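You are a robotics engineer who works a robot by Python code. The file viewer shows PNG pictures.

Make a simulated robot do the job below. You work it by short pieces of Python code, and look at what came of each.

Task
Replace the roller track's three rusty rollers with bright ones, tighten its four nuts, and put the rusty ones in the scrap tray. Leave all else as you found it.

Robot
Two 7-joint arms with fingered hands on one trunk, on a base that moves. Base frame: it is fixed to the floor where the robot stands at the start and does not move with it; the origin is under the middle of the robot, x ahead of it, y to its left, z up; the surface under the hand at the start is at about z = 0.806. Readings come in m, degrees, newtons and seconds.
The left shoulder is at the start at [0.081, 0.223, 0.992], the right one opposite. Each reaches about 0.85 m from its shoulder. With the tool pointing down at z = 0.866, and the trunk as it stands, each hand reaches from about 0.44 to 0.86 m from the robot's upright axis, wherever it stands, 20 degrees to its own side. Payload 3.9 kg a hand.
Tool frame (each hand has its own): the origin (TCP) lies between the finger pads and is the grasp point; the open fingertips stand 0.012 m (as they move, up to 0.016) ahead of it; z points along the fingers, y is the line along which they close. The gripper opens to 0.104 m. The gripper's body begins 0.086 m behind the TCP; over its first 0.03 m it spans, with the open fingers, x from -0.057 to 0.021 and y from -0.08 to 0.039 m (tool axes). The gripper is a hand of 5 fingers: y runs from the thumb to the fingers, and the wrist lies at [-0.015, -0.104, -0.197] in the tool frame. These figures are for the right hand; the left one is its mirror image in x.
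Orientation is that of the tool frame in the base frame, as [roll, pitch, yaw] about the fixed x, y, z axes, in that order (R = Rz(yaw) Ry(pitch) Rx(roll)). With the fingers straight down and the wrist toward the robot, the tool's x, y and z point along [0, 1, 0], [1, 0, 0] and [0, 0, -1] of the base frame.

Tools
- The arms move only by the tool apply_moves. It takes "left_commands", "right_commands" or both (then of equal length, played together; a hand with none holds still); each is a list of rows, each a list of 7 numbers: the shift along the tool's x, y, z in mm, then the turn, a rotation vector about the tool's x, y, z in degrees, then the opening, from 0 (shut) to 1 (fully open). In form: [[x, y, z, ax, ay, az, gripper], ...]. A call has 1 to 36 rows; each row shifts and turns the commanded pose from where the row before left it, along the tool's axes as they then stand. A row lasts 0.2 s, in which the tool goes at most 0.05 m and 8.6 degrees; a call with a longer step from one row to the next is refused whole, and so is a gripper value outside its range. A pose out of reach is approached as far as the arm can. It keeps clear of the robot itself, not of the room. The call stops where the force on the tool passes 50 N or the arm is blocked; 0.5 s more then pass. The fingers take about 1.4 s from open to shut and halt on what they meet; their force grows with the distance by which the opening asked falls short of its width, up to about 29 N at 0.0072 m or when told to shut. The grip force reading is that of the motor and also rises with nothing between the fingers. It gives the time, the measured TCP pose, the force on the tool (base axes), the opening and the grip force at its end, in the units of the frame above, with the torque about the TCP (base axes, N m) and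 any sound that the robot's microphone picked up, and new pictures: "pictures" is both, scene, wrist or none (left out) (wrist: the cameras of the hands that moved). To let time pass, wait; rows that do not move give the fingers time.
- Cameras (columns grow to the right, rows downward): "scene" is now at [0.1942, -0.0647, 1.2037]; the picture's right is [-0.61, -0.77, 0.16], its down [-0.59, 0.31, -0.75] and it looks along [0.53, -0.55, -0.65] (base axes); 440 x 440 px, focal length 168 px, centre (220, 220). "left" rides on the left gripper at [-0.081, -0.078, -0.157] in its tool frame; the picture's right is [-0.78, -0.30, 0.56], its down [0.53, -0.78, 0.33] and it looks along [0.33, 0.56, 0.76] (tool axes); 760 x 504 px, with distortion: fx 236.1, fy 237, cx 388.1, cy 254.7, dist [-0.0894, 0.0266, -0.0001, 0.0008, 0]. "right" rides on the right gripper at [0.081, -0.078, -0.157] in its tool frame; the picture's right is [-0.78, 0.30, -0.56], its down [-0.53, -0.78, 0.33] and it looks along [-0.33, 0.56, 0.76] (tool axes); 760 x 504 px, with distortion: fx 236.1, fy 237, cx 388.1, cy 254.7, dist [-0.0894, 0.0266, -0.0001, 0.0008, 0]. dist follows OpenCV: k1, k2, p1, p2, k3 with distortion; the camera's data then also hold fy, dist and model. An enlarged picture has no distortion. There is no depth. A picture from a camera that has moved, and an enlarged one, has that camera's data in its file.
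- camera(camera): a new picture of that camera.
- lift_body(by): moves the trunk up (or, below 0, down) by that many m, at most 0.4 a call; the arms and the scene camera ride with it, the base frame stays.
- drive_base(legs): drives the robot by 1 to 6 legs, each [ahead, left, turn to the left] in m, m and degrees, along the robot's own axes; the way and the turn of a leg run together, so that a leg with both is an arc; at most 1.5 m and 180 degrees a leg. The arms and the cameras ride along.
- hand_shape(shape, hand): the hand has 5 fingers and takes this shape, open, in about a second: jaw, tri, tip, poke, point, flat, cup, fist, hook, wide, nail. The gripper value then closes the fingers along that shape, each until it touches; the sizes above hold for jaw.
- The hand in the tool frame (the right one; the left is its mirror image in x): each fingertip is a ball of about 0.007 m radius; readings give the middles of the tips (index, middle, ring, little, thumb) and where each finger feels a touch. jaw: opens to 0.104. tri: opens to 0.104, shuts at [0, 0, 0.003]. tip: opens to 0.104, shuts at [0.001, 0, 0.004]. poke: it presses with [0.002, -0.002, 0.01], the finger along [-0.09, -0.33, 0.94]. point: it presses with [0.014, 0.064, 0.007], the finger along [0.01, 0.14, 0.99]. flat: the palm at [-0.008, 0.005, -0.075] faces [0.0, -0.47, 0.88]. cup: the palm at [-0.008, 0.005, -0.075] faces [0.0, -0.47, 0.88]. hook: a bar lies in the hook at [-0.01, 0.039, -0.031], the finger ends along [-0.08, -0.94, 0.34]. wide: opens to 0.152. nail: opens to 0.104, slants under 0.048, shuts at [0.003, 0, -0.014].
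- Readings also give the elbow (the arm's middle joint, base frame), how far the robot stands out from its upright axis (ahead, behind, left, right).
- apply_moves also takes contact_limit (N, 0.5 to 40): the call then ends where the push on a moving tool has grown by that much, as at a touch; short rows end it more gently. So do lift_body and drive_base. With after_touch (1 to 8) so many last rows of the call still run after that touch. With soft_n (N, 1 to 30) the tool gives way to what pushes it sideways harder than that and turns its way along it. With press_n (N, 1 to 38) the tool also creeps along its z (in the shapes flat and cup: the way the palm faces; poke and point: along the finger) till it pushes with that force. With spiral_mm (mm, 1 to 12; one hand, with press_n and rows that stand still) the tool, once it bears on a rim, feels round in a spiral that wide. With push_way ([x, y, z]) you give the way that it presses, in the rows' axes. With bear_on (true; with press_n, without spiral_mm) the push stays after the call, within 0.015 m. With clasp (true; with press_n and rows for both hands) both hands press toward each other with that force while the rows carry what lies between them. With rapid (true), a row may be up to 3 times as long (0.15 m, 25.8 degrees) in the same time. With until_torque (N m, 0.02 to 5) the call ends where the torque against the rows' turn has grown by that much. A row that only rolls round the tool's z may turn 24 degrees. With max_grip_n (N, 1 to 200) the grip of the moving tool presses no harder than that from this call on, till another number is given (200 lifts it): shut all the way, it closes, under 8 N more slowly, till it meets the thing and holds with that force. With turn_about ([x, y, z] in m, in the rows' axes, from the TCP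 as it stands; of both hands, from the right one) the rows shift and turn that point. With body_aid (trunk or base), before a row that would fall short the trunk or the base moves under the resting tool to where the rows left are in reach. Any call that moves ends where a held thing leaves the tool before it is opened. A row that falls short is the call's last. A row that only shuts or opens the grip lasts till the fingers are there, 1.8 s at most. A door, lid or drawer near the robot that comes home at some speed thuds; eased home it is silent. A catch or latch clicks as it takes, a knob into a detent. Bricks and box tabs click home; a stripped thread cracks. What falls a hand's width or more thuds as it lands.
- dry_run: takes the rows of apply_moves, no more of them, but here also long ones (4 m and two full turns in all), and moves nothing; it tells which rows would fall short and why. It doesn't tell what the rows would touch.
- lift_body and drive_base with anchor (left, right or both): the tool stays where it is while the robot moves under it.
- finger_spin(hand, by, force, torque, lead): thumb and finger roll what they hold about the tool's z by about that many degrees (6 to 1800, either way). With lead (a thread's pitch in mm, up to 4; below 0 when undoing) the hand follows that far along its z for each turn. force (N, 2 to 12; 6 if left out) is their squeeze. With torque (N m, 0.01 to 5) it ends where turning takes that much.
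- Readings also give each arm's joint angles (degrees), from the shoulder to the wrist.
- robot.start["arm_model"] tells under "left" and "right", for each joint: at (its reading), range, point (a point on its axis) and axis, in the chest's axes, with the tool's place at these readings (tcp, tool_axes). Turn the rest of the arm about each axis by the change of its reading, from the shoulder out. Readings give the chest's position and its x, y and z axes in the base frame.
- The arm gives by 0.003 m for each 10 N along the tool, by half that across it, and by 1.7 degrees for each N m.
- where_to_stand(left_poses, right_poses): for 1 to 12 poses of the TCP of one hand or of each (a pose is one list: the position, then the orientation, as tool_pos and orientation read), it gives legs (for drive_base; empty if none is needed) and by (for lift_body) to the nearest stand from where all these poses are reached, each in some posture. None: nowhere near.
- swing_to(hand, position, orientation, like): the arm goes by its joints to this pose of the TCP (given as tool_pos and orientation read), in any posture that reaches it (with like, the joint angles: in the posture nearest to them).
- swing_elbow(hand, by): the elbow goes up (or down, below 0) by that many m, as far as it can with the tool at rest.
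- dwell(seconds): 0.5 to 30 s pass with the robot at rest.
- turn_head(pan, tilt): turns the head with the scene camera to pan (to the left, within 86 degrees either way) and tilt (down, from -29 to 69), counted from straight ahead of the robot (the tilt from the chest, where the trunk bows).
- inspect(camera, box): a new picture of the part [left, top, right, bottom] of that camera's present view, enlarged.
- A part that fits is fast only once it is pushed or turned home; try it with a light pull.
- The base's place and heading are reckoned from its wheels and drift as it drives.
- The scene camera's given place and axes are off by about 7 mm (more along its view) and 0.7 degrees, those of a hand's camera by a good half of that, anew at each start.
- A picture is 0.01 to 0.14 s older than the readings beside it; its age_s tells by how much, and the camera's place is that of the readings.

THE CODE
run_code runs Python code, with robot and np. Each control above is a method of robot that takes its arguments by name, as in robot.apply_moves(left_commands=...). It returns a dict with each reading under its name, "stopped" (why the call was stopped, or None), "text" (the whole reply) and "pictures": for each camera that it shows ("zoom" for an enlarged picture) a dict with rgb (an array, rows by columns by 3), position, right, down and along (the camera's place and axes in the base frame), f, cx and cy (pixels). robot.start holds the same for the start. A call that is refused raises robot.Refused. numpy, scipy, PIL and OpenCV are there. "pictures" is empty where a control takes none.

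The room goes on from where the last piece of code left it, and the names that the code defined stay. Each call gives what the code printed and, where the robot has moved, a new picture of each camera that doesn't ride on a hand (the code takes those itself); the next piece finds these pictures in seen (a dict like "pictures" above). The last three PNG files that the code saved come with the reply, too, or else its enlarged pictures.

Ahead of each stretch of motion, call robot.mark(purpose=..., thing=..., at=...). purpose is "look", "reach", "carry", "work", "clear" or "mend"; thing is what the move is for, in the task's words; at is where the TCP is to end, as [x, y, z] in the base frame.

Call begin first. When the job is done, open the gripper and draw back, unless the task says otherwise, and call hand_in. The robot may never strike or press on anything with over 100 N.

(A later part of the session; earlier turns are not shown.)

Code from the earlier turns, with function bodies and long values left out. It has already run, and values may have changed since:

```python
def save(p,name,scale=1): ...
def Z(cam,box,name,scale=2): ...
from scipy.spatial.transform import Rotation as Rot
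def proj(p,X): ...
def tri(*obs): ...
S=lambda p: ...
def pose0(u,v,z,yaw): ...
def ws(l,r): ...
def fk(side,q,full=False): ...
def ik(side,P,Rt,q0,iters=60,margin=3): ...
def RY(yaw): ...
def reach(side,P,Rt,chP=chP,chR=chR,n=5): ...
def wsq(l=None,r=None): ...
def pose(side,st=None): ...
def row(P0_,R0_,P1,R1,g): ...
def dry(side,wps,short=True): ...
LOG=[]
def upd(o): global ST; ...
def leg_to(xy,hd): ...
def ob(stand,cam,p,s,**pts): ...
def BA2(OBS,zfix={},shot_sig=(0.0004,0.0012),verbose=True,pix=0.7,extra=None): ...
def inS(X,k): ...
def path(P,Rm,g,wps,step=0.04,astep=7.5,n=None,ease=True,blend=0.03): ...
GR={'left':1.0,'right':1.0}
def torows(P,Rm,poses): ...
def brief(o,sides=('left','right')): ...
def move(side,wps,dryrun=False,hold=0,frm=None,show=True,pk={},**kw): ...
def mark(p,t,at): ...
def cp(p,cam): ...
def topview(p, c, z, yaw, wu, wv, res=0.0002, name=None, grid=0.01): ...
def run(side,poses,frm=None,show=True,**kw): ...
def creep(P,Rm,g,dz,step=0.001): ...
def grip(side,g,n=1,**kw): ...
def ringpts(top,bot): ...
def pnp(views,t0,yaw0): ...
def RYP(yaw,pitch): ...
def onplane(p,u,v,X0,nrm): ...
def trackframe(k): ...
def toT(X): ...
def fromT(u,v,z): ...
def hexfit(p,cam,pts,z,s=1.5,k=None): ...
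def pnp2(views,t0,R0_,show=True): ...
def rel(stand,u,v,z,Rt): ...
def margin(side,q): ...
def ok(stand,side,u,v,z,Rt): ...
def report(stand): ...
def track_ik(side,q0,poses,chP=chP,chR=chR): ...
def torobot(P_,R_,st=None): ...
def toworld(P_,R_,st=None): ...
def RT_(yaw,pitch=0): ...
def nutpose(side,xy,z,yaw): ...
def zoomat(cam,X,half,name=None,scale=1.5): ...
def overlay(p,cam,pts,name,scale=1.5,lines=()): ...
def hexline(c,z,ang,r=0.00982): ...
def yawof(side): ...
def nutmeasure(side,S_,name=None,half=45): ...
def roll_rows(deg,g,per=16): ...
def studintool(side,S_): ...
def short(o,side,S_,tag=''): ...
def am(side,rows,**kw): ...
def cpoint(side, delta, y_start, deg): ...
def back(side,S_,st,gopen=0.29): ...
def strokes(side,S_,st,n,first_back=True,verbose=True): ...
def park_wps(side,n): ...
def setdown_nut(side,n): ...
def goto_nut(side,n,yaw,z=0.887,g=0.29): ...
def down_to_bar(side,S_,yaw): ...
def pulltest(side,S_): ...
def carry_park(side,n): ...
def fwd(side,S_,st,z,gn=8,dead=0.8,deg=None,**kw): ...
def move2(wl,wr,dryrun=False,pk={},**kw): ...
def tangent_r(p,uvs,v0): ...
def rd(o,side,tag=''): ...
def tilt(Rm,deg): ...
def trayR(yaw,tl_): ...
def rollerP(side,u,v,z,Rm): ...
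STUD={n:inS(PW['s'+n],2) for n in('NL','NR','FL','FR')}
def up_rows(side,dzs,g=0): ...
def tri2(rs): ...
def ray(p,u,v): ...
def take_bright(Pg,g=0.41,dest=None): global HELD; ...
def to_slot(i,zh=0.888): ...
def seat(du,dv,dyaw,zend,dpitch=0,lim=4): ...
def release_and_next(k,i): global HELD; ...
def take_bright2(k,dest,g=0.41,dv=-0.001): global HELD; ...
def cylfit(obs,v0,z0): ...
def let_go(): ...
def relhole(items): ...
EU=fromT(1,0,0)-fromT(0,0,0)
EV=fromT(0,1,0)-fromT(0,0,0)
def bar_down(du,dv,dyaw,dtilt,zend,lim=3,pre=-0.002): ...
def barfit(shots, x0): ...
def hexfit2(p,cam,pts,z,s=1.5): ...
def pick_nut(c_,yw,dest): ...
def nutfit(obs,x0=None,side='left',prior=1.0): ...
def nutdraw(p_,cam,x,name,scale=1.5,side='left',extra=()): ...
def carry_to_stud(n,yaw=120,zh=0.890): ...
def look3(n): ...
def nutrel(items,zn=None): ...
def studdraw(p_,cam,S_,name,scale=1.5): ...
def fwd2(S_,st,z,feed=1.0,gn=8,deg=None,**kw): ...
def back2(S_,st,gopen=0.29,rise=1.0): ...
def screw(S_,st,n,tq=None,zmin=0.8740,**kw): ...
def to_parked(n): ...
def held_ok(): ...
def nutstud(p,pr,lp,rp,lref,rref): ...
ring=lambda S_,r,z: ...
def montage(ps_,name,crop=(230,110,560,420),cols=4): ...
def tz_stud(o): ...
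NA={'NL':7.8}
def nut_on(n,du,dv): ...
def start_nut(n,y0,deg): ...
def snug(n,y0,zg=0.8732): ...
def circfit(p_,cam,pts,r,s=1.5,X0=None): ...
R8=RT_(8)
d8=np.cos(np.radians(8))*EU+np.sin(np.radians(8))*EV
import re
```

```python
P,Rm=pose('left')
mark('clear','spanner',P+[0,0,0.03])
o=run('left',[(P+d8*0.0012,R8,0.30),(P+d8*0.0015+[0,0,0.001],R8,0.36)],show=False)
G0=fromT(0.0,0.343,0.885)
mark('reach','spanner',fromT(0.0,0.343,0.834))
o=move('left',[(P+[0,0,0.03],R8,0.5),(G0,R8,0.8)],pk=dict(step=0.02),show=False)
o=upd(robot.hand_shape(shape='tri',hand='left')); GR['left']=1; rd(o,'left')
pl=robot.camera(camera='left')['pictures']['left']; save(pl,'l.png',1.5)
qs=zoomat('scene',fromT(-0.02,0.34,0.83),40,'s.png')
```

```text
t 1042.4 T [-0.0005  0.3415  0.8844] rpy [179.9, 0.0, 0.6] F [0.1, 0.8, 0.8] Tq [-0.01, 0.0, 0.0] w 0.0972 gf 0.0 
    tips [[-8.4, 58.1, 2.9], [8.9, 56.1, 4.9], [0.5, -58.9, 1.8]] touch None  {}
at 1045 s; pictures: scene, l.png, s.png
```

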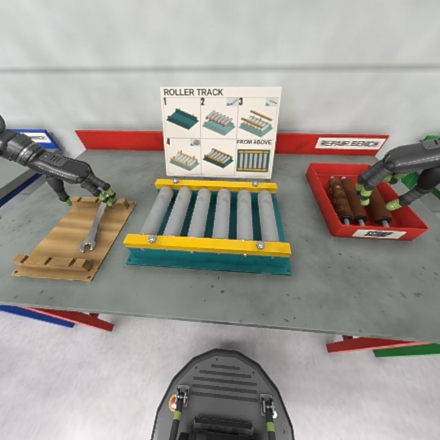

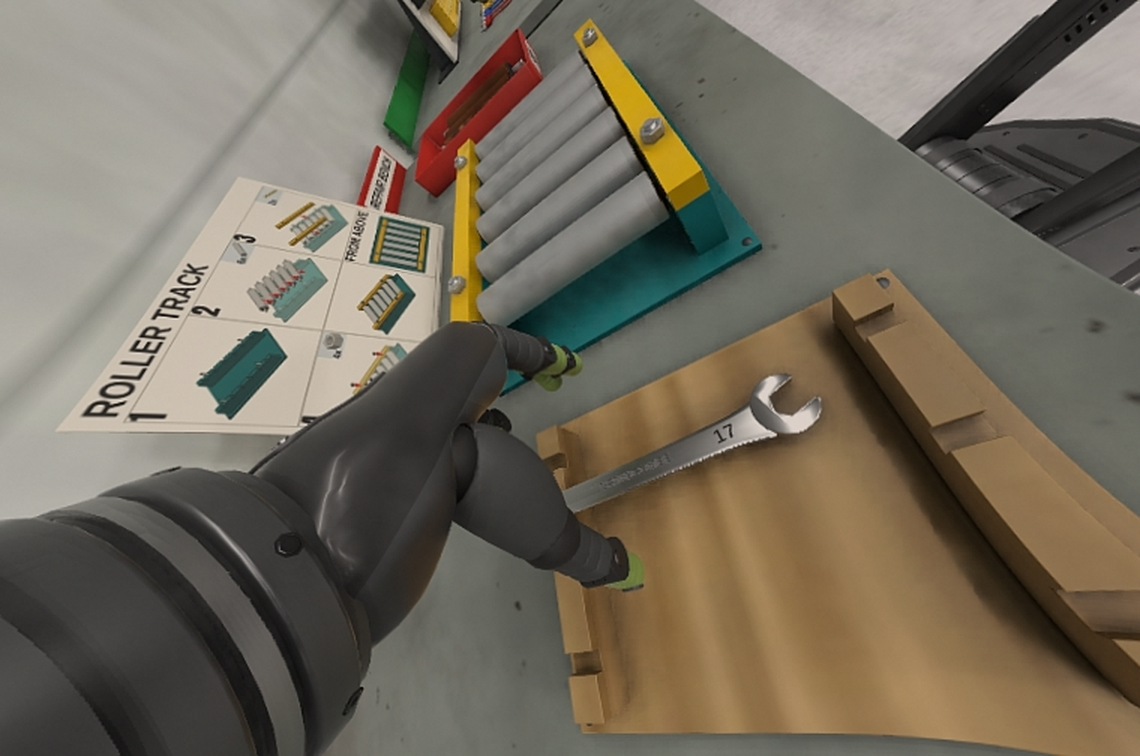

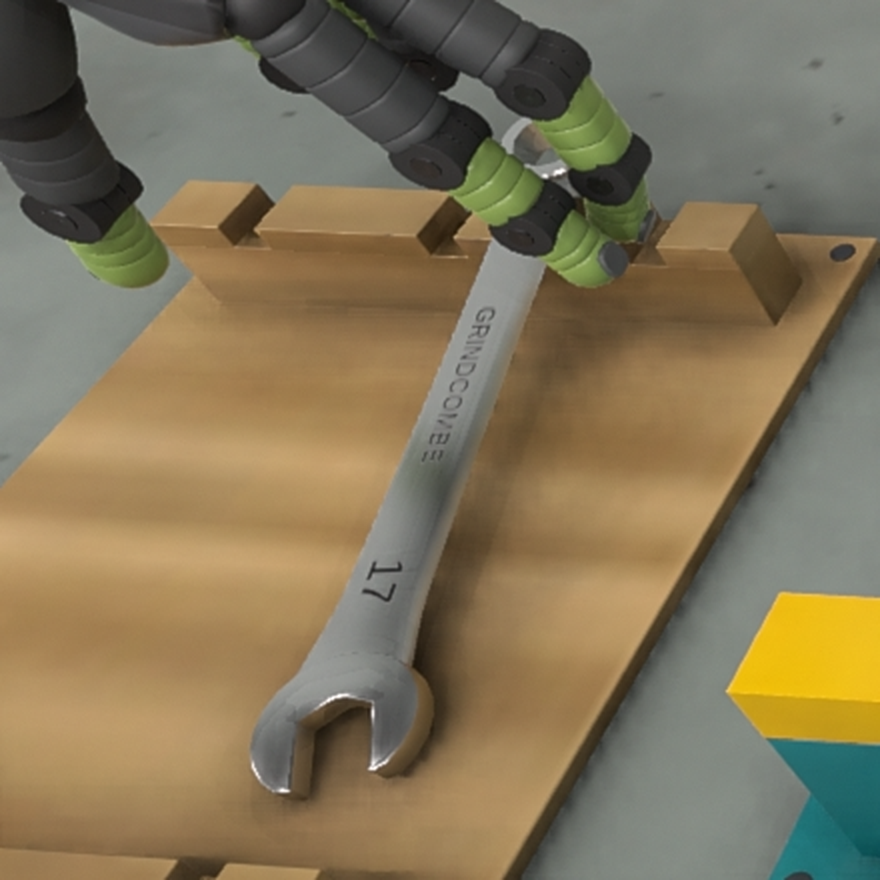

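```python
ql1=Z('left',[375,270,465,330+0],'l1.png',1.5)
ql2=Z('left',[465,240,555,300],'l2.png',1.5)
qs1=zoomat('scene',fromT(-0.01,0.341,0.829),14,'s1.png')
```

```text
at 1051 s; pictures: l1.png, l2.png, s1.png
```

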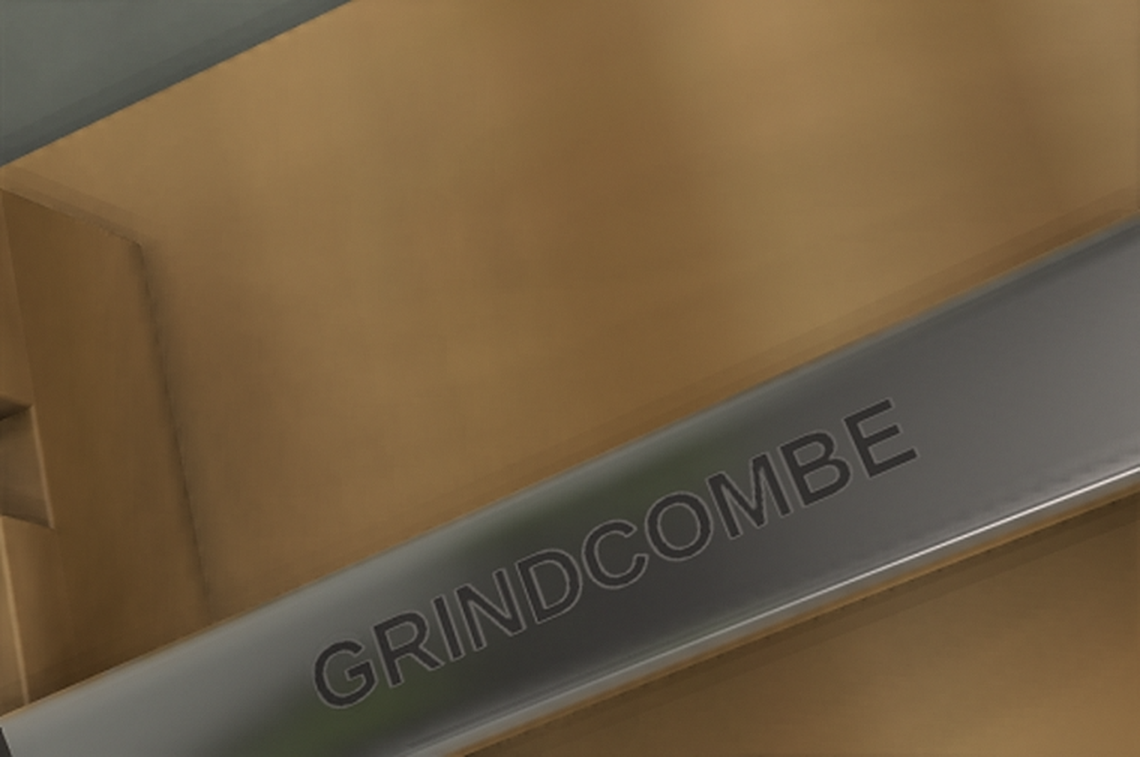

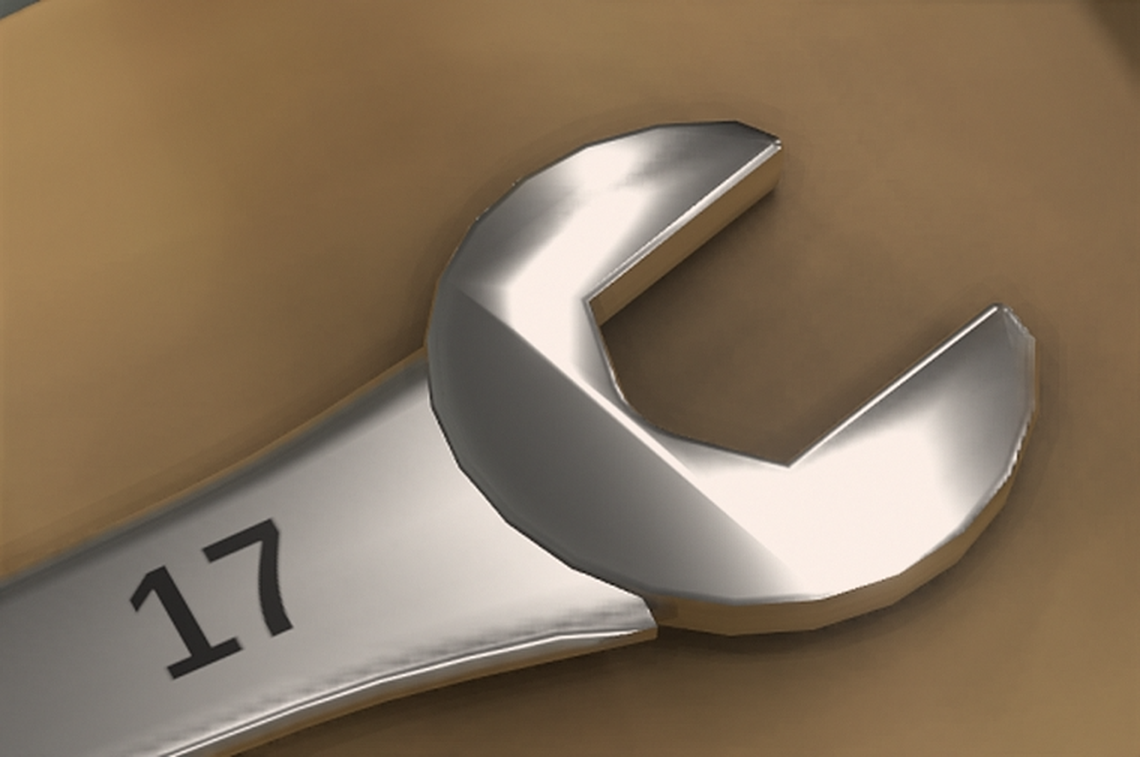

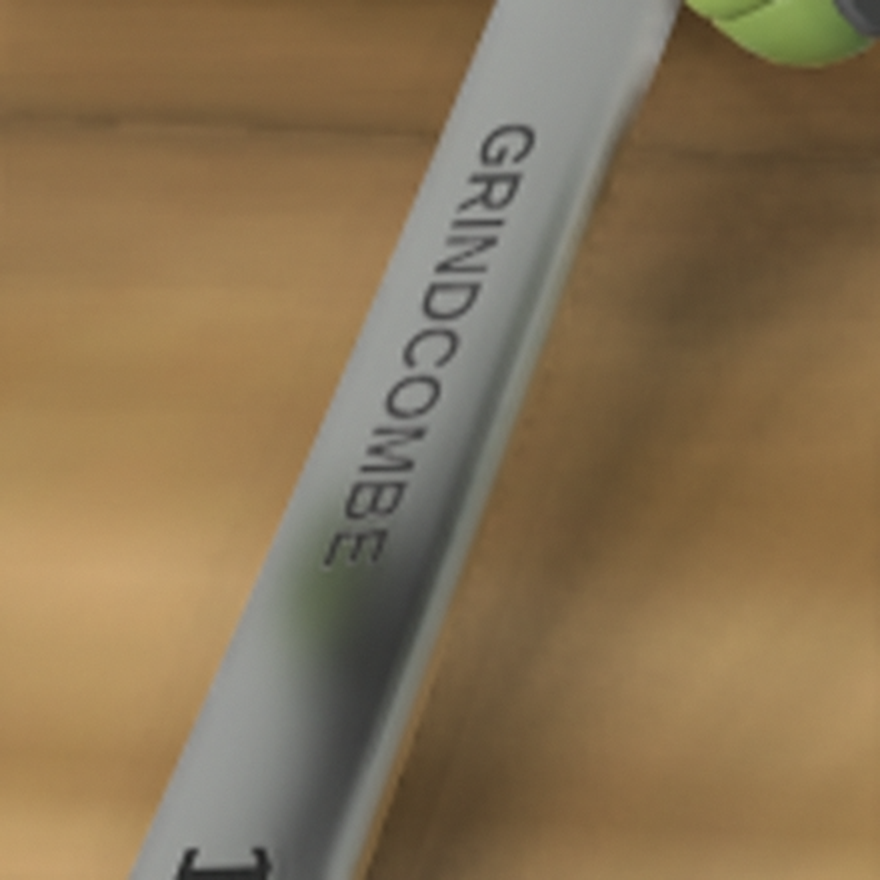

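```python
qs2=zoomat('scene',fromT(-0.088,0.33,0.815),15,'s2.png')
ql1=Z('left',[375,285,465,345],'l1.png',1.5)
```

```text
at 1054 s; pictures: s2.png, l1.png
```

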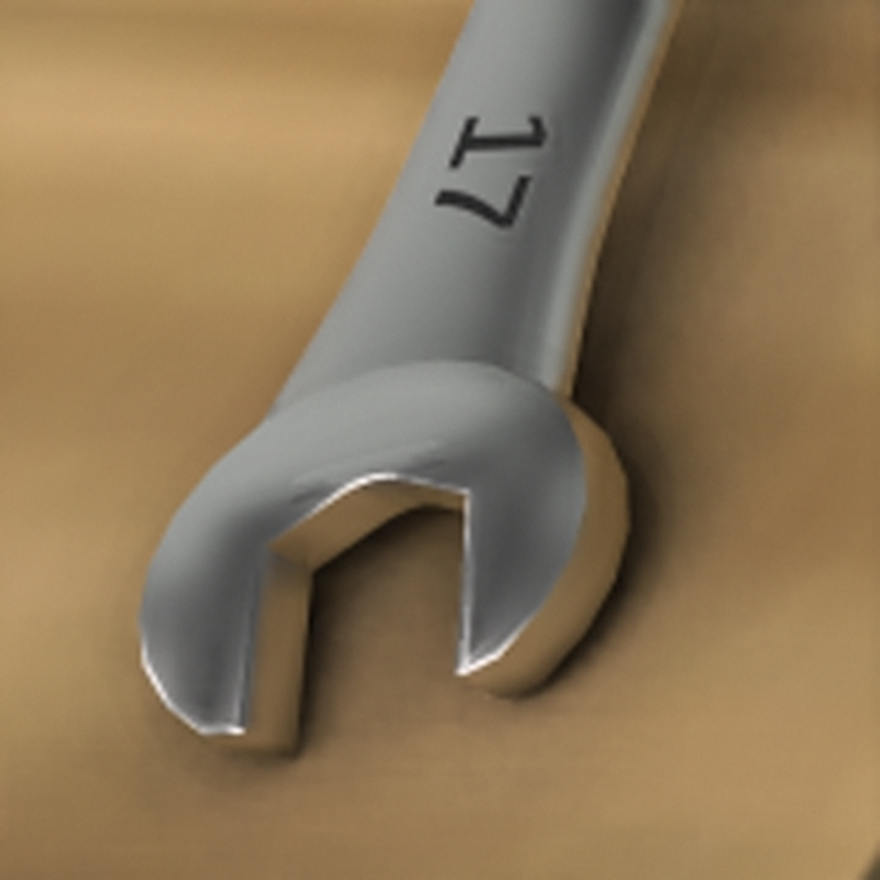

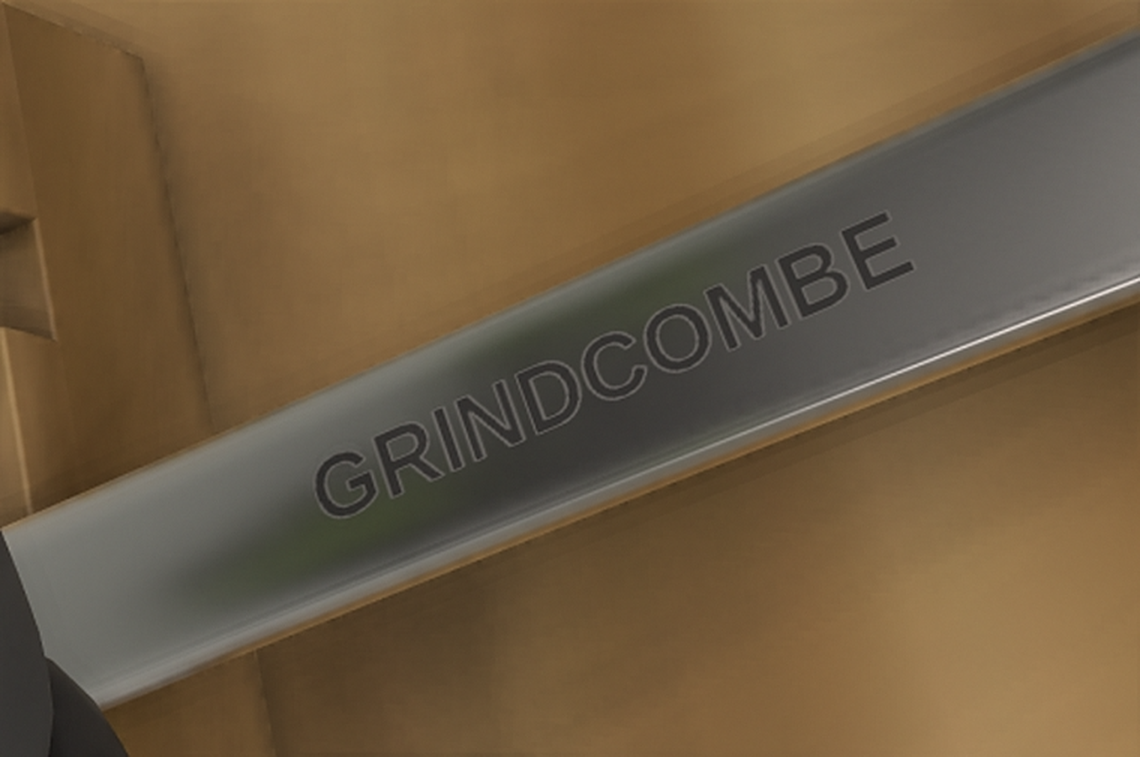

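```python
F={'G':(ql1,(344,485),qs1,(506,145)),'O':(ql1,(680,338),qs1,(413,395)),'Etop':(ql1,(888,212),qs1,(381,564)),'Ebot':(ql1,(914,271),qs1,(325,565)),
 '1top':(ql2,(158,570),qs2,(545,143)),'7cor':(ql2,(275,519),qs2,(512,229)),'7bot':(ql2,(284,632),qs2,(437,198)),
 'tipA':(ql2,(781,140),qs2,(459,673)),'inA':(ql2,(587,300),qs2,(467,493)),'inB':(ql2,(789,463),qs2,(270,548)),'tipB':(ql2,(998,305),qs2,(243,732))}
XS={}
for k,(a,pa,b,pb) in F.items():
    X,r=tri((cp(a,'left'),pa[0]/1.5,pa[1]/1.5),(cp(b,'scene'),pb[0]/2,pb[1]/2)); XS[k]=X; print(k,toT(X),r)
A=np.array(list(XS.values())); c=A.mean(0); U,S,Vt=np.linalg.svd(A[:7]-A[:7].mean(0)); print('axis',Vt[0]@EU,Vt[0]@EV,Vt[0][2],'normal',Vt[2]@EU,Vt[2]@EV,Vt[2][2],S)
print('gap',np.linalg.norm(XS['tipA']-XS['tipB']),np.linalg.norm(XS['inA']-XS['inB']),'flat',np.linalg.norm(XS['tipA']-XS['inA']),np.linalg.norm(XS['tipB']-XS['inB']))
```

```text
G [0.0199 0.3464 0.837 ] [0.2, 0.2]
O [-0.0085  0.343   0.8316] [0.0, 0.0]
Etop [-0.0262  0.3383  0.8278] [0.0, 0.0]
Ebot [-0.0268  0.3433  0.8281] [0.0, 0.0]
1top [-0.0581  0.3338  0.8221] [0.1, 0.1]
7cor [-0.0672  0.3328  0.8204] [0.0, 0.0]
7bot [-0.0647  0.3414  0.8213] [0.1, 0.1]
tipA [-0.1105  0.3169  0.8124] [0.1, 0.1]
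inA [-0.0937  0.3241  0.8158] [0.1, 0.1]
inB [-0.1002  0.3404  0.8147] [0.0, 0.0]
tipB [-0.1172  0.3341  0.8115] [0.2, 0.2]
axis -0.9753331285826292 -0.12248334621735515 -0.1836385531107775 normal -0.17788100953724162 -0.056486691049991114 0.9824294377614274 [0.0812 0.0077 0.0004]
gap 0.01851422156821615 0.017584631372366925 flat 0.018671303704915498 0.01841705974733951
at 1054 s; pictures: none, as the robot has not moved
```

```python
EZ=np.array([0,0,1.])
mids=np.array([XS['G'],XS['O'],(XS['Etop']+XS['Ebot'])/2,(XS['7cor']+XS['7bot'])/2])
U,S,Vt=np.linalg.svd(mids-mids.mean(0)); sx=Vt[0]*np.sign(Vt[0]@EU)
sy=np.cross(EZ,sx); sy/=np.linalg.norm(sy); sz=np.cross(sx,sy); RS=np.stack([sx,sy,sz],1)
jd=(XS['tipA']-XS['inA']+XS['tipB']-XS['inB']); jd/=np.linalg.norm(jd)
JC=(XS['inA']+XS['inB'])/2+0.00517*jd-0.00325*sz
print('yaw',np.degrees(np.arctan2(sx@EV,sx@EU)),'slope',np.degrees(np.arcsin(sx[2])),'JC',toT(JC),'jaw ang',np.degrees(np.arctan2(-jd@sy,-jd@sx)))
SM={k:RS.T@(X-JC) for k,X in XS.items()}
for k,v in SM.items(): print(k,(v*1000).round(1))
LG=0.107
ymid=np.mean([SM['G'][1],SM['O'][1],(SM['Etop'][1]+SM['Ebot'][1])/2]); ztop=np.mean([SM[k][2] for k in('G','O','Etop','Ebot')])
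RG=np.stack([sx,-sy,-sz],1); PG=JC+RS@np.array([LG,ymid,ztop-0.0025+0.0030]); print(toT(PG),np.round(RG-R8,2))
wps=[(PG+sz*0.02,RG,0.42),(PG,RG,0.32)]
P,Rm=pose('left'); poses=path(P,Rm,1,wps,step=0.012,astep=4,blend=0.01); poses+=[poses[-1]]
txt=robot.dry_run(left_commands=torows(P,Rm,poses))['text']; print(len(poses),txt[:200])
if txt.startswith('every row is in reach'):
    mark('reach','spanner',PG)
    o=run('left',poses); rd(o,'left')
    ql=Z('left',[340,240,470,326],'l.png',1.5)
    qs=zoomat('scene',PG,16,'s.png')
```

```text
yaw 6.219820773783813 slope 10.602989757739895 JC [-0.1011  0.3304  0.8112] jaw ang 15.387892539201069
G [124.6   2.8   3. ]
O [95.5  2.5  3. ]
Etop [77.1 -0.3  2.5]
Ebot [77.   4.7  2.8]
1top [44.4 -1.3  2.8]
7cor [35.  -1.3  2.9]
7bot [38.6  6.9  3.1]
tipA [-10.4 -12.5   3.3]
inA [ 7.4 -7.1  3.4]
inB [2.5 9.8 3.1]
tipB [-15.3   5.4   3.2]
[0.0026 0.3442 0.8341] [[-0.02 -0.03  0.18]
 [-0.03  0.   -0.  ]
 [ 0.18 -0.    0.02]]
9 every row is in reach
left fingertips at the last pose, as now bent (base frame): [[0.52, -0.286, 0.83], [0.538, -0.287, 0.832], [0.545, -0.221, 0.894], [0.555, -0.221, 0.902], [0.532, -0.168, 0.834]]
t 1058.8 stopped None {}
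  left [0.5289, -0.2284, 0.8358] [-179.8, -10.7, -1.7] F [-0.1, -0.7, 0.3] T [-0.03, 0.01, -0.01] w 0.0349 gf 0.0 {}
    q [96.7, 73.5, -73.5, 82.4, 120.3, -80.6, -79.4]
    err mm [-1.2465 -0.2921  1.7163] deg [ 0.1938 -0.1025 -0.146 ] {"left joints allow a turn about the tool's z of": [110.0, -220.0]}
    tips [[-0.0089, 0.0225, 0.0042], [0.0079, 0.0242, 0.0045], [0.0254, -0.0066, -0.0562], [0.0372, -0.0081, -0.0621], [0.0001, -0.0246, 0.0032]]
 t 1058.8 T [0.0014 0.3438 0.8358] rpy [-179.8, -10.7, -1.7] F [-0.1, -0.7, 0.3] Tq [-0.03, 0.01, -0.01] w 0.0349 gf 0.0 
    tips [[-8.9, 22.5, 4.2], [7.9, 24.2, 4.5], [0.1, -24.6, 3.2]] touch None  {}
at 1059 s; pictures: scene, l.png, s.png
```

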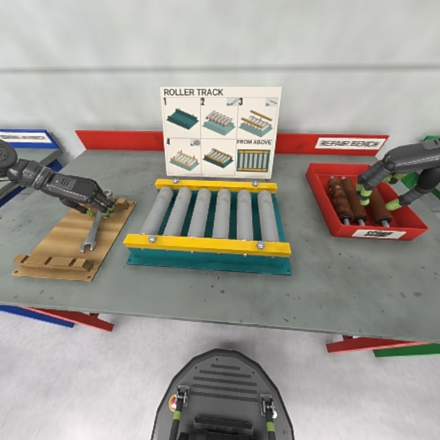

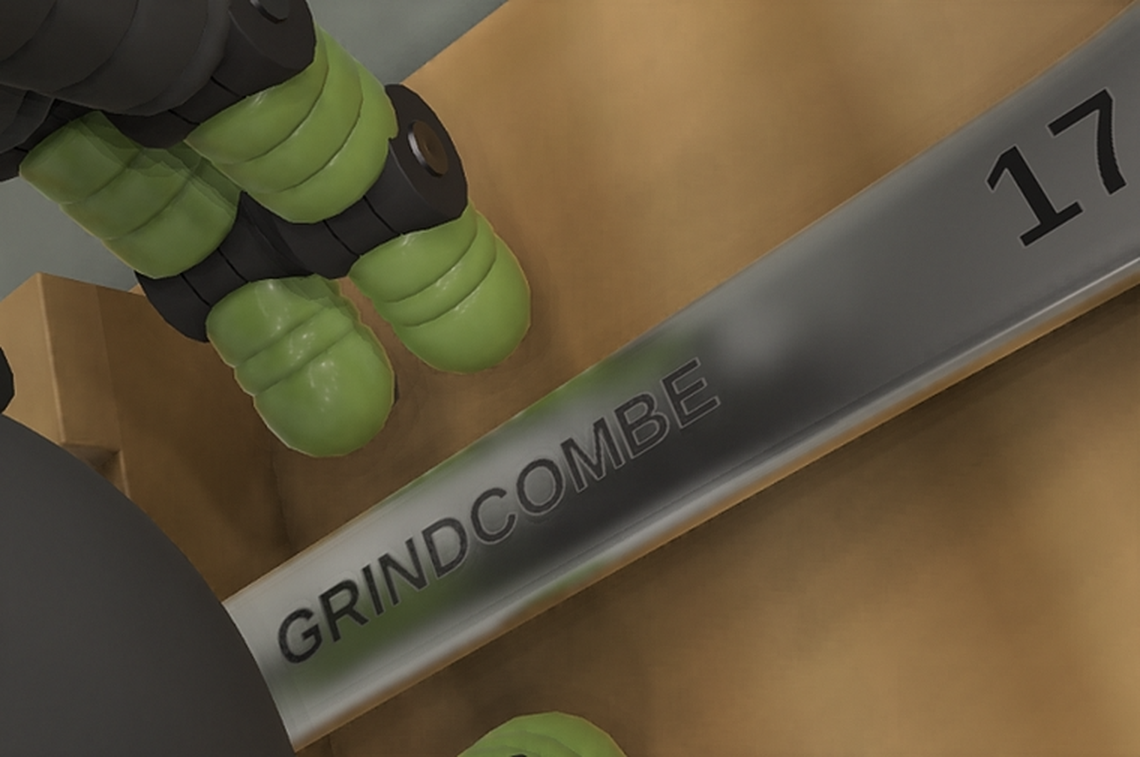

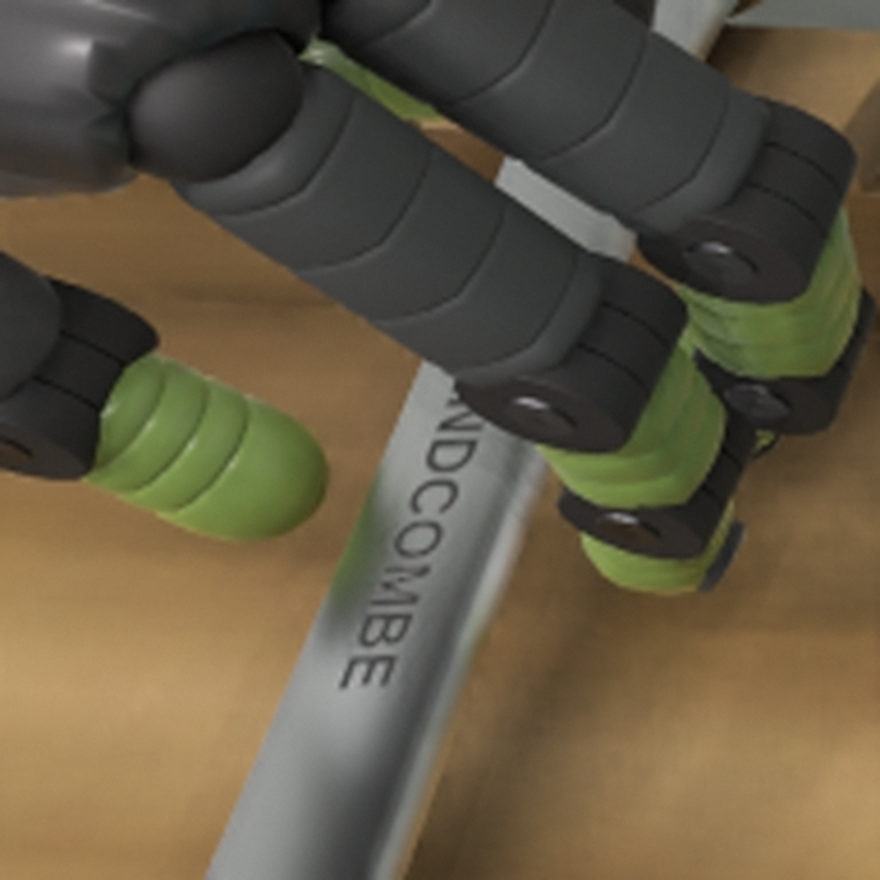

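```python
P,Rm=pose('left'); cl=cp(ql,'left'); cs=cp(qs,'scene')
for k,pa,pb in [('O',(542,487),(415,538)),('Etop',(698,359),(390,686)),('Ebot',(719,405),(341,689))]:
    X,r=tri((cl,pa[0]/1.5,pa[1]/1.5),(cs,pb[0]/2,pb[1]/2)); print(k,toT(X),r,'tool',(Rm.T@(X-P)*1000).round(1), 'prev',(Rm.T@(XS[k]-P)*1000).round(1))
for t in np.array(o['left_fingertips'])[[0,1,4]]:
    X=P+Rm@t; print(proj(cl,X)[0]*1.5,proj(cs,X)[0]*2, 'r px',0.007/np.linalg.norm(X-cl['position'])*cl['f']*1.5,0.007/np.linalg.norm(X-cs['position'])*cs['f']*2)
```

```text
O [-0.0087  0.3436  0.8311] [0.4, 0.4] tool [-10.8  -0.9   2.7] prev [-10.6  -0.3   2.2]
Etop [-0.0263  0.3387  0.8272] [0.3, 0.3] tool [-29.2   2.2   3.2] prev [-29.    2.6   2.7]
Ebot [-0.027   0.3436  0.8274] [0.2, 0.2] tool [-29.4  -2.8   3. ] prev [-29.1  -2.5   2.4]
[452.6284 293.7577] [641.8334 527.2634] r px 71.0320863901284 52.63812174204812
[320.1041 365.98  ] [704.7966 400.0894] r px 68.41732131033193 52.04963192888043
[531.6152 789.2382] [234.9739 465.7567] r px 77.14114196488565 50.156870678262294
at 1059 s; pictures: none, as the robot has not moved
```

```python
o=am('left',[[0,-0.4,2.1,0,0,0,0.27],[0,0,0,0,0,0,0.27],[0,0,0,0,0,0,0]],max_grip_n=12); rd(o,'left')
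ql=Z('left',[340,240,470,326],'l.png',1.5)
qs=zoomat('scene',PG,16,'s.png')
```

```text
t 1060.6 T [0.003  0.3441 0.8321] rpy [-179.8, -10.7, -1.7] F [0.03, -0.22, -0.07] Tq [-0.01, 0.02, 0.01] w 0.0133 gf 12.1 
    tips [[-8.5, 8.0, 1.9], [9.1, 9.2, 1.9], [-1.2, -5.8, 0.3]] touch [[-0.0098, 0.0119, -0.0131], [0.0094, 0.0051, -0.0032], None, None, [-0.0025, -0.0015, -0.0043]]  {}
at 1061 s; pictures: scene, l.png, s.png
```

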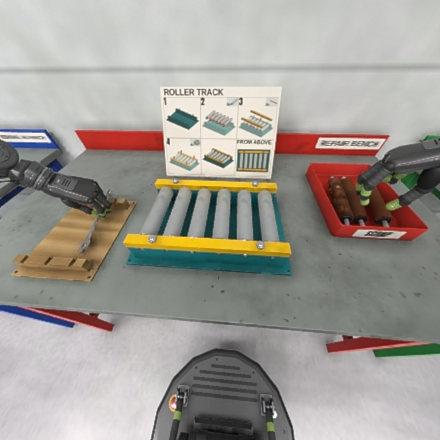

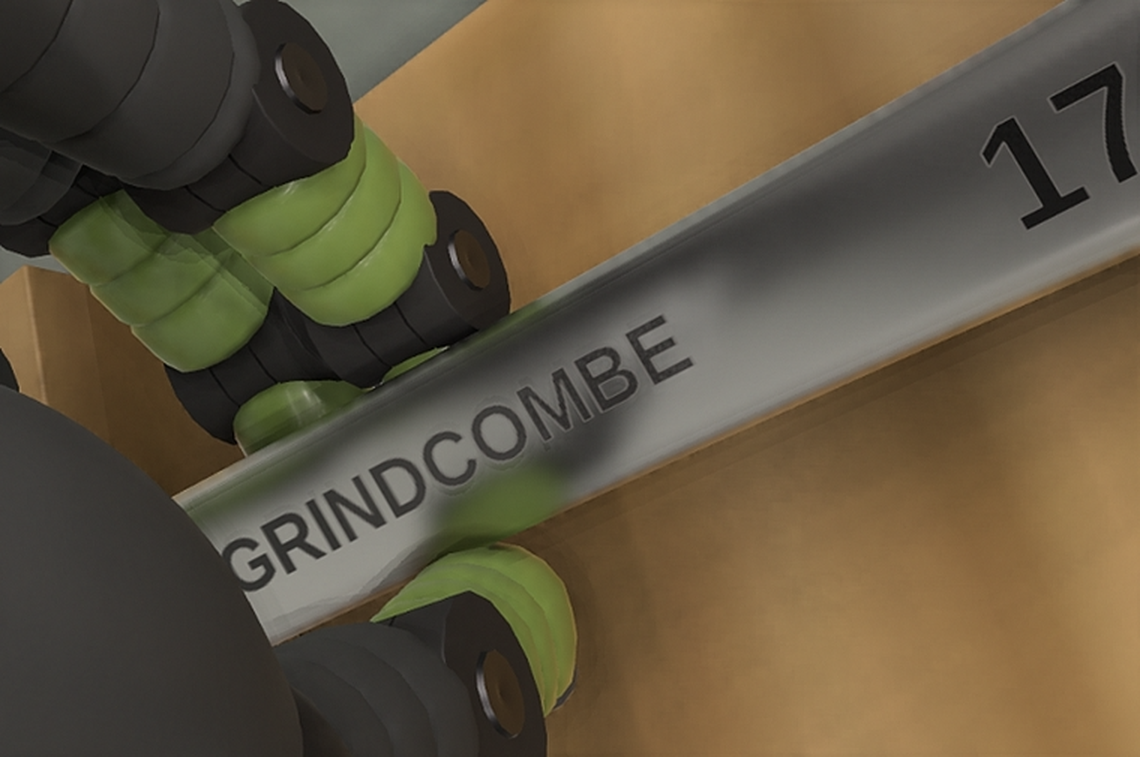

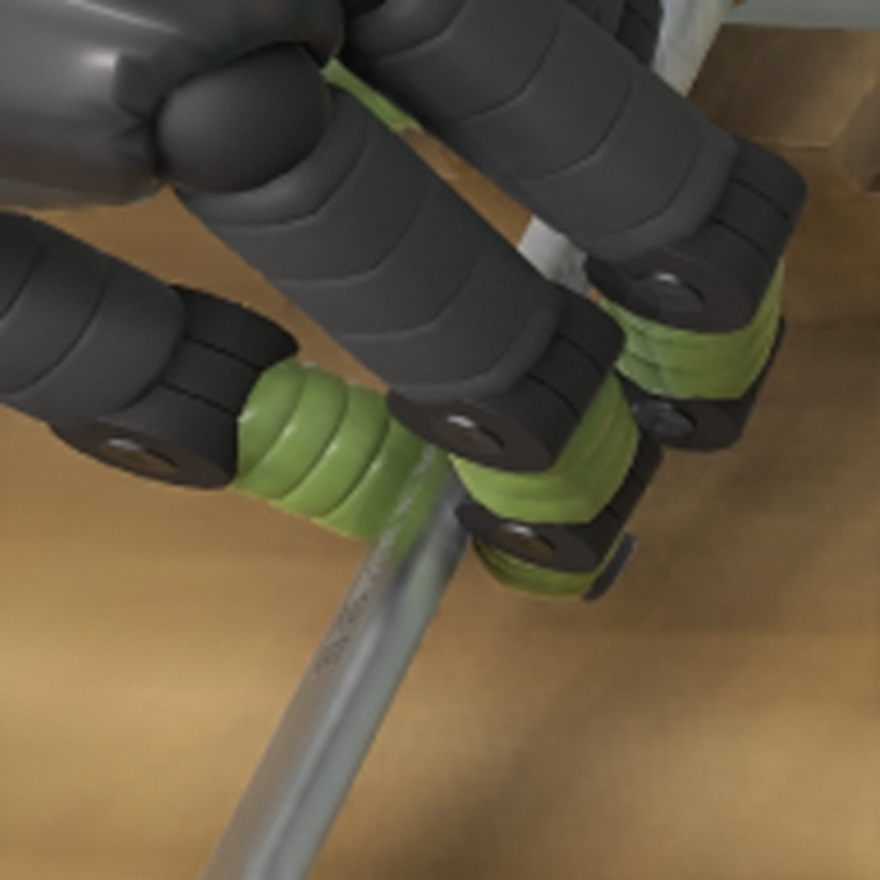

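```python
P,Rm=pose('left')
ql2=zoomat('left',JC+sz*0.008,55,'l2.png')
qs2=zoomat('scene',JC+sz*0.008+sx*0.015,15,'s2.png')
qr=zoomat('right',P,25,'r.png')
```

```text
at 1061 s; pictures: l2.png, s2.png, r.png
```

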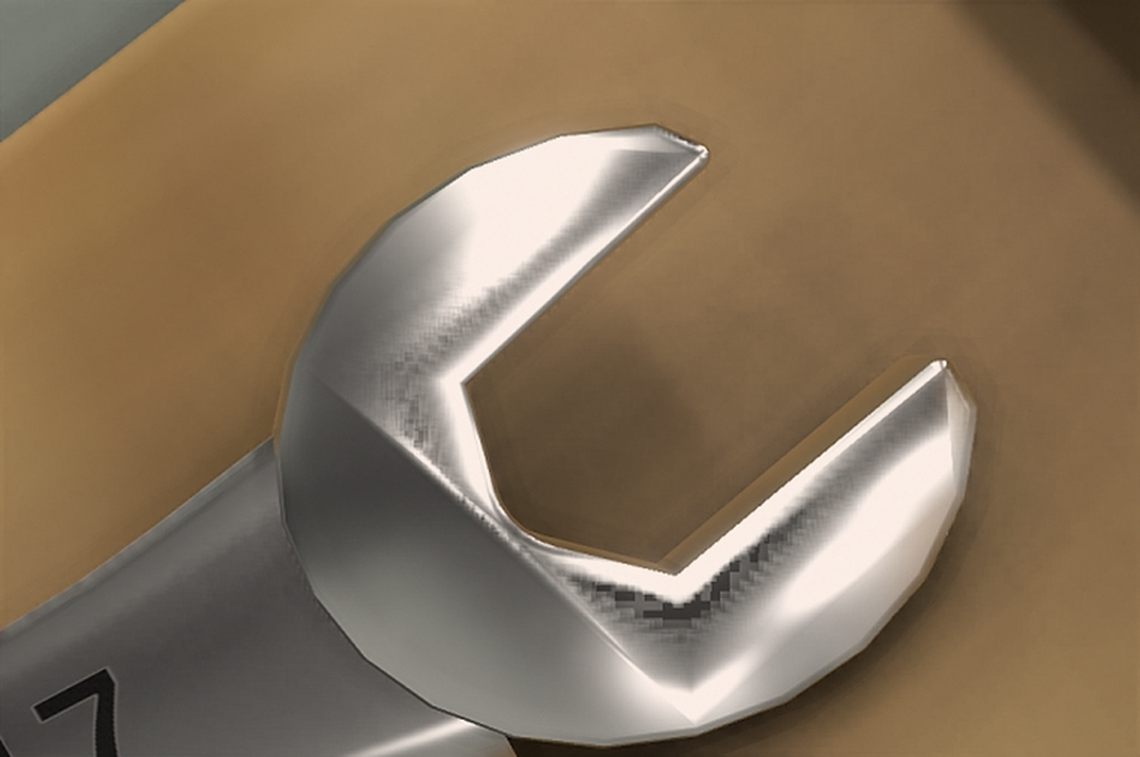

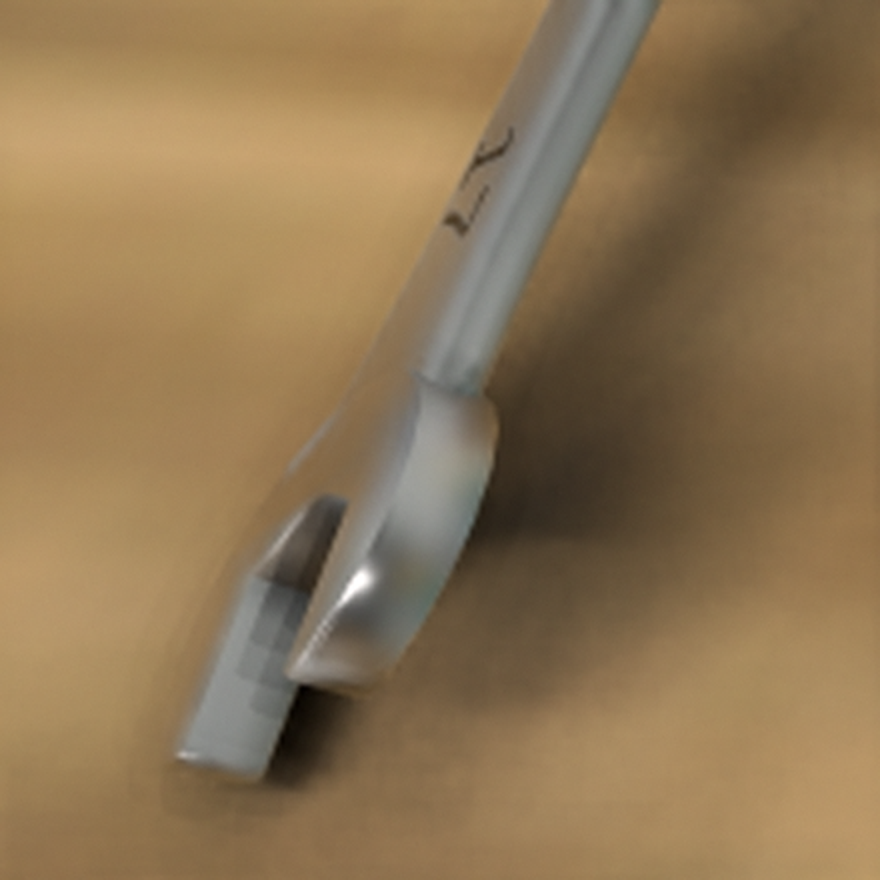

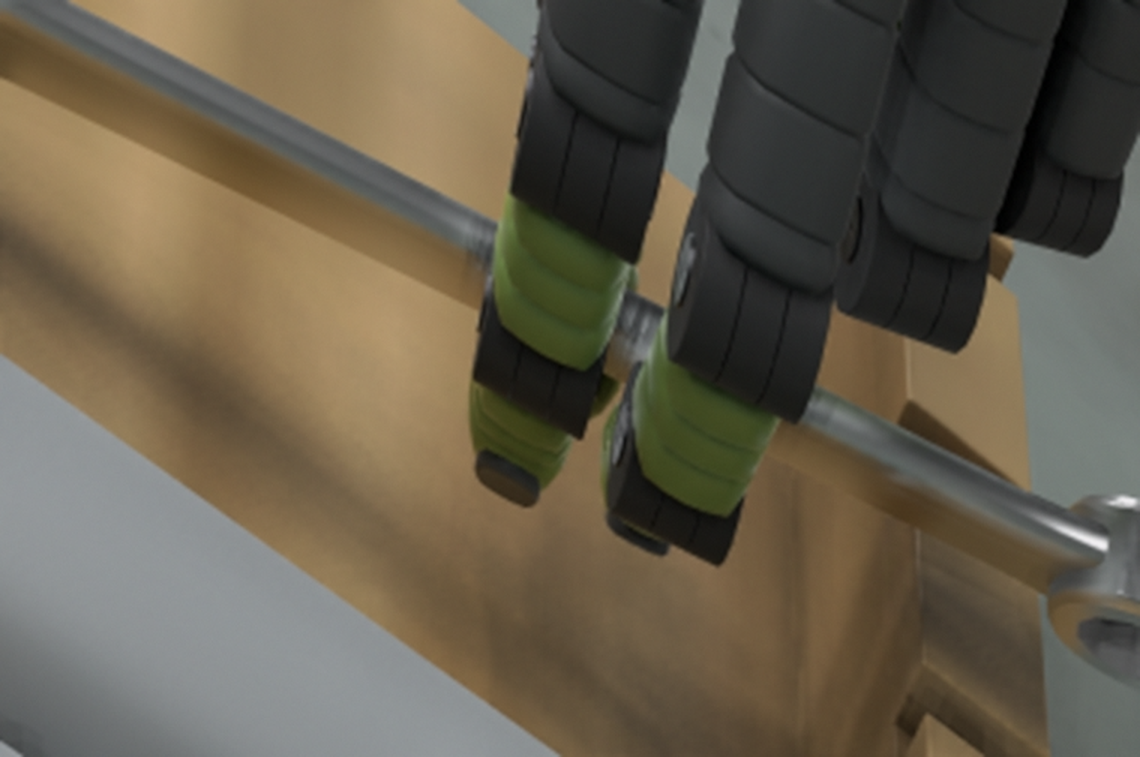

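```python
from scipy.optimize import least_squares
def spfit(obs,X0,R0,verbose=True,w=None):
    """obs: (camera dict (corrected), scale, name, (u,v)); returns origin, R of the spanner frame"""
    def res(x):
        Rr=Rot.from_rotvec(x[3:]).as_matrix()@R0; out=[]
        for c,s,k,uv in obs:
            X=X0+x[:3]+Rr@SM[k]; d=np.linalg.norm(X-np.array(c['position']))
            out+=list((proj(c,X)[0]-np.array(uv)/s)*d/c['f']*1000)
        return np.array(out)
    r=least_squares(res,np.zeros(6),x_scale=[.001]*3+[.01]*3)
    if verbose: print('res mm',r.fun.round(2))
    return X0+r.x[:3],Rot.from_rotvec(r.x[3:]).as_matrix()@R0
def inhand(X,Rr):
    P,Rm=pose('left'); return Rm.T@(X-P),Rm.T@Rr
cl=cp(ql,'left'); cl2=cp(ql2,'left'); cs2=cp(qs2,'scene')
obs=[(cl,1.5,'G',(246,562)),(cl,1.5,'O',(499,434)),(cl,1.5,'Etop',(665,315)),(cl,1.5,'Ebot',(693,365)),(cl,1.5,'1top',(1008,120)),(cl,1.5,'7cor',(1118,63)),
     (cl2,1.5,'tipA',(710,153)),(cl2,1.5,'inA',(464,382)),(cl2,1.5,'inB',(677,574)),(cl2,1.5,'tipB',(941,360)),
     (cs2,2,'tipA',(288,678)),(cs2,2,'tipB',(178,757)),(cs2,2,'inB',(250,575)),(cs2,2,'inA',(347,498))]
Xs,Rs_=spfit(obs,JC,RS); hp,hR=inhand(Xs,Rs_)
print('JC',toT(Xs),'in hand',hp*1000); print(hR.round(3)); print('roll',np.degrees(np.arctan2(hR[2,1],-hR[1,1])))
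print('shank centre at grip',(hp+hR@np.array([0.107,0.0025,0]))*1000)
```

```text
res mm [ 0.09  0.27 -0.07 -0.07 -0.36 -0.17 -0.25  0.09 -0.19  0.09 -0.14  0.02 -0.22 -0.15 -0.09  0.09  0.02  0.03  0.35  0.1  -0.29 -0.12 -0.26  0.03
  0.07  0.56  0.5   0.21]
JC [-0.1052  0.335   0.8191] in hand [-109.0779   -2.3897   -7.3264]
[[ 0.996  0.072  0.056]
 [ 0.091 -0.838 -0.539]
 [ 0.008  0.541 -0.841]]
roll 32.878213919148216
shank centre at grip [-2.3482  5.2886 -5.078 ]
at 1061 s; pictures: none, as the robot has not moved
```

```python
JA=15.4
def dirT(a): return np.cos(np.radians(a))*EU+np.sin(np.radians(a))*EV
def spR(phi,tilt):
    """spanner frame with jaw axis (pointing to the throat) at track angle phi, handle raised by tilt"""
    j=dirT(phi); R0=np.stack([dirT(phi-JA),dirT(phi-JA+90),EZ],1)
    return Rot.from_rotvec(np.cross(j,EZ)*np.radians(tilt)).as_matrix()@R0
def handfor(X,Rr):
    Rm=Rr@hR.T; return X-Rm@hp,Rm
HZ=0.8835
def nutX(n,z=None): return np.r_[STUD[n][:2],HZ if z is None else z]
print(STUD)
P0,R0=pose('left')
def test(n,phi,turn=40,tilt=5):
    w=[handfor(Xs+[0,0,0.11],Rs_)]
    ph0=6+JA
    for f in (0.33,0.66,1.0):
        w.append(handfor((Xs+[0,0,0.11])*(1-f)+f*(nutX(n)+dirT(phi)*0.03+[0,0,0.04]),spR(ph0+(phi-ph0)*f,tilt)))
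    w+=[handfor(nutX(n)+dirT(phi)*0.03,spR(phi,tilt)),handfor(nutX(n),spR(phi,tilt)),handfor(nutX(n),spR(phi-turn/2,tilt)),handfor(nutX(n),spR(phi-turn,tilt))]
    t=dry('left',w); print(n,phi,'hand',toT(w[5][0]).round(3),'->',toT(w[-1][0]).round(3),t.split('left fingertips')[0][:330].replace('\n',' | '))
for n in ('NL','FL','NR','FR'):
    for k in (-1,0,1,2,3): test(n,NA[n]+60*k)
```

```text
{'NL': array([ 0.389 , -0.4315,  0.8895]), 'NR': array([ 0.3556, -0.6765,  0.8897]), 'FL': array([ 0.6065, -0.4612,  0.8891]), 'FR': array([ 0.5737, -0.7063,  0.8887])}
NL -52.2 hand [-0.059  0.027  0.892] -> [-0.133  0.017  0.892] every row is in reach | 
NL 7.8 hand [-0.001  0.119  0.892] -> [-0.029  0.05   0.892] every row is in reach | 
NL 67.8 hand [-0.051  0.216  0.892] -> [-0.006  0.157  0.892] every row is in reach | 
NL 127.8 hand [-0.16   0.22   0.892] -> [-0.086  0.23   0.892] every row is in reach | 
NL 187.8 hand [-0.219  0.128  0.892] -> [-0.19   0.197  0.892] every row is in reach | 
FL -33.541725420888056 hand [0.188 0.048 0.892] -> [0.121 0.015 0.892] left hand would fall short: row 4, 5 (row 4: joint 4 at its end (1 is at the shoulder); short by 0.048 m and 7.0 degrees; another posture of the arm reaches the last pose; with body_aid the robot looks for a place from which the rows are in reach) | 
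FL 26.458274579111944 hand [0.214 0.154 0.892] -> [0.209 0.08  0.892] left hand would fall short: row 4, 5, 6, 7, 8 (row 4: joint 4 at its end (1 is at the shoulder); short by 0.079 m and 1.0 degrees; the last pose is in reach with the trunk moved by -0.1 m; with body_aid the robot looks for a place from which the rows are in reach) | 
FL 86.45827457911194 hand [0.136 0.229 0.892] -> [0.198 0.188 0.892] left hand would fall short: row 8 (row 8: the arm is stretched; short by 0.038 m and 19.0 degrees; no clear posture reaches the last pose from here; it does with the base 0.1 m ahead and 0.0 to the left; it does with the tool turned by [14.0, -21.0, -16.0] degrees about the base axes; with body_aid the robot looks for a place fr
FL 146.45827457911196 hand [0.031 0.199 0.892] -> [0.098 0.232 0.892] every row is in reach | 
FL 206.45827457911196 hand [0.005 0.093 0.892] -> [0.01  0.168 0.892] every row is in reach | 
NR -39.27149782284707 hand [-0.039 -0.207  0.892] -> [-0.109 -0.233  0.892] every row is in reach | 
NR 20.728502177152933 hand [-0.003 -0.104  0.892] -> [-0.015 -0.177  0.892] every row is in reach | 
NR 80.72850217715293 hand [-0.074 -0.021  0.892] -> [-0.016 -0.068  0.892] every row is in reach | 
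NR 140.72850217715293 hand [-0.181 -0.041  0.892] -> [-0.111 -0.015  0.892] every row is in reach | 
NR 200.72850217715293 hand [-0.217 -0.143  0.892] -> [-0.205 -0.07   0.892] every row is in reach | 
FR -30.040498590440976 hand [ 0.193 -0.194  0.892] -> [ 0.129 -0.231  0.892] left hand would fall short: row 4, 5, 6, 7, 8 (row 4: the arm is stretched; short by 0.188 m and 16.0 degrees; no clear posture reaches the last pose from here; it does with the base 0.071 m ahead and -0.071 to the left; it does with the tool turned by [-17.0, -23.0, -9.0] degrees about the base axes; with body_aid the robot loo
FR 29.959501409559024 hand [ 0.213 -0.087  0.892] -> [ 0.212 -0.162  0.892] left hand would fall short: row 4, 5, 6, 7, 8 (row 4: the arm is stretched; short by 0.15 m and 2.0 degrees; no clear posture reaches the last pose from here; it does with the base 0.2 m ahead and 0.0 to the left; with body_aid the robot looks for a place from which the rows are in reach) | 
FR 89.95950140955902 hand [ 0.13  -0.016  0.892] -> [ 0.194 -0.054  0.892] left hand would fall short: row 7, 8 (row 7: the arm is stretched; short by 0.038 m and 19.0 degrees; no clear posture reaches the last pose from here; it does with the base 0.2 m ahead and 0.0 to the left; it does with the tool turned by [-8.0, -25.0, -15.0] degrees about the base axes; with body_aid the robot looks for a place
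FR 149.95950140955904 hand [ 0.027 -0.053  0.892] -> [ 0.092 -0.016  0.892] every row is in reach | 
FR 209.95950140955904 hand [ 0.008 -0.16   0.892] -> [ 0.008 -0.086  0.892] every row is in reach |
at 1061 s; pictures: scene
```

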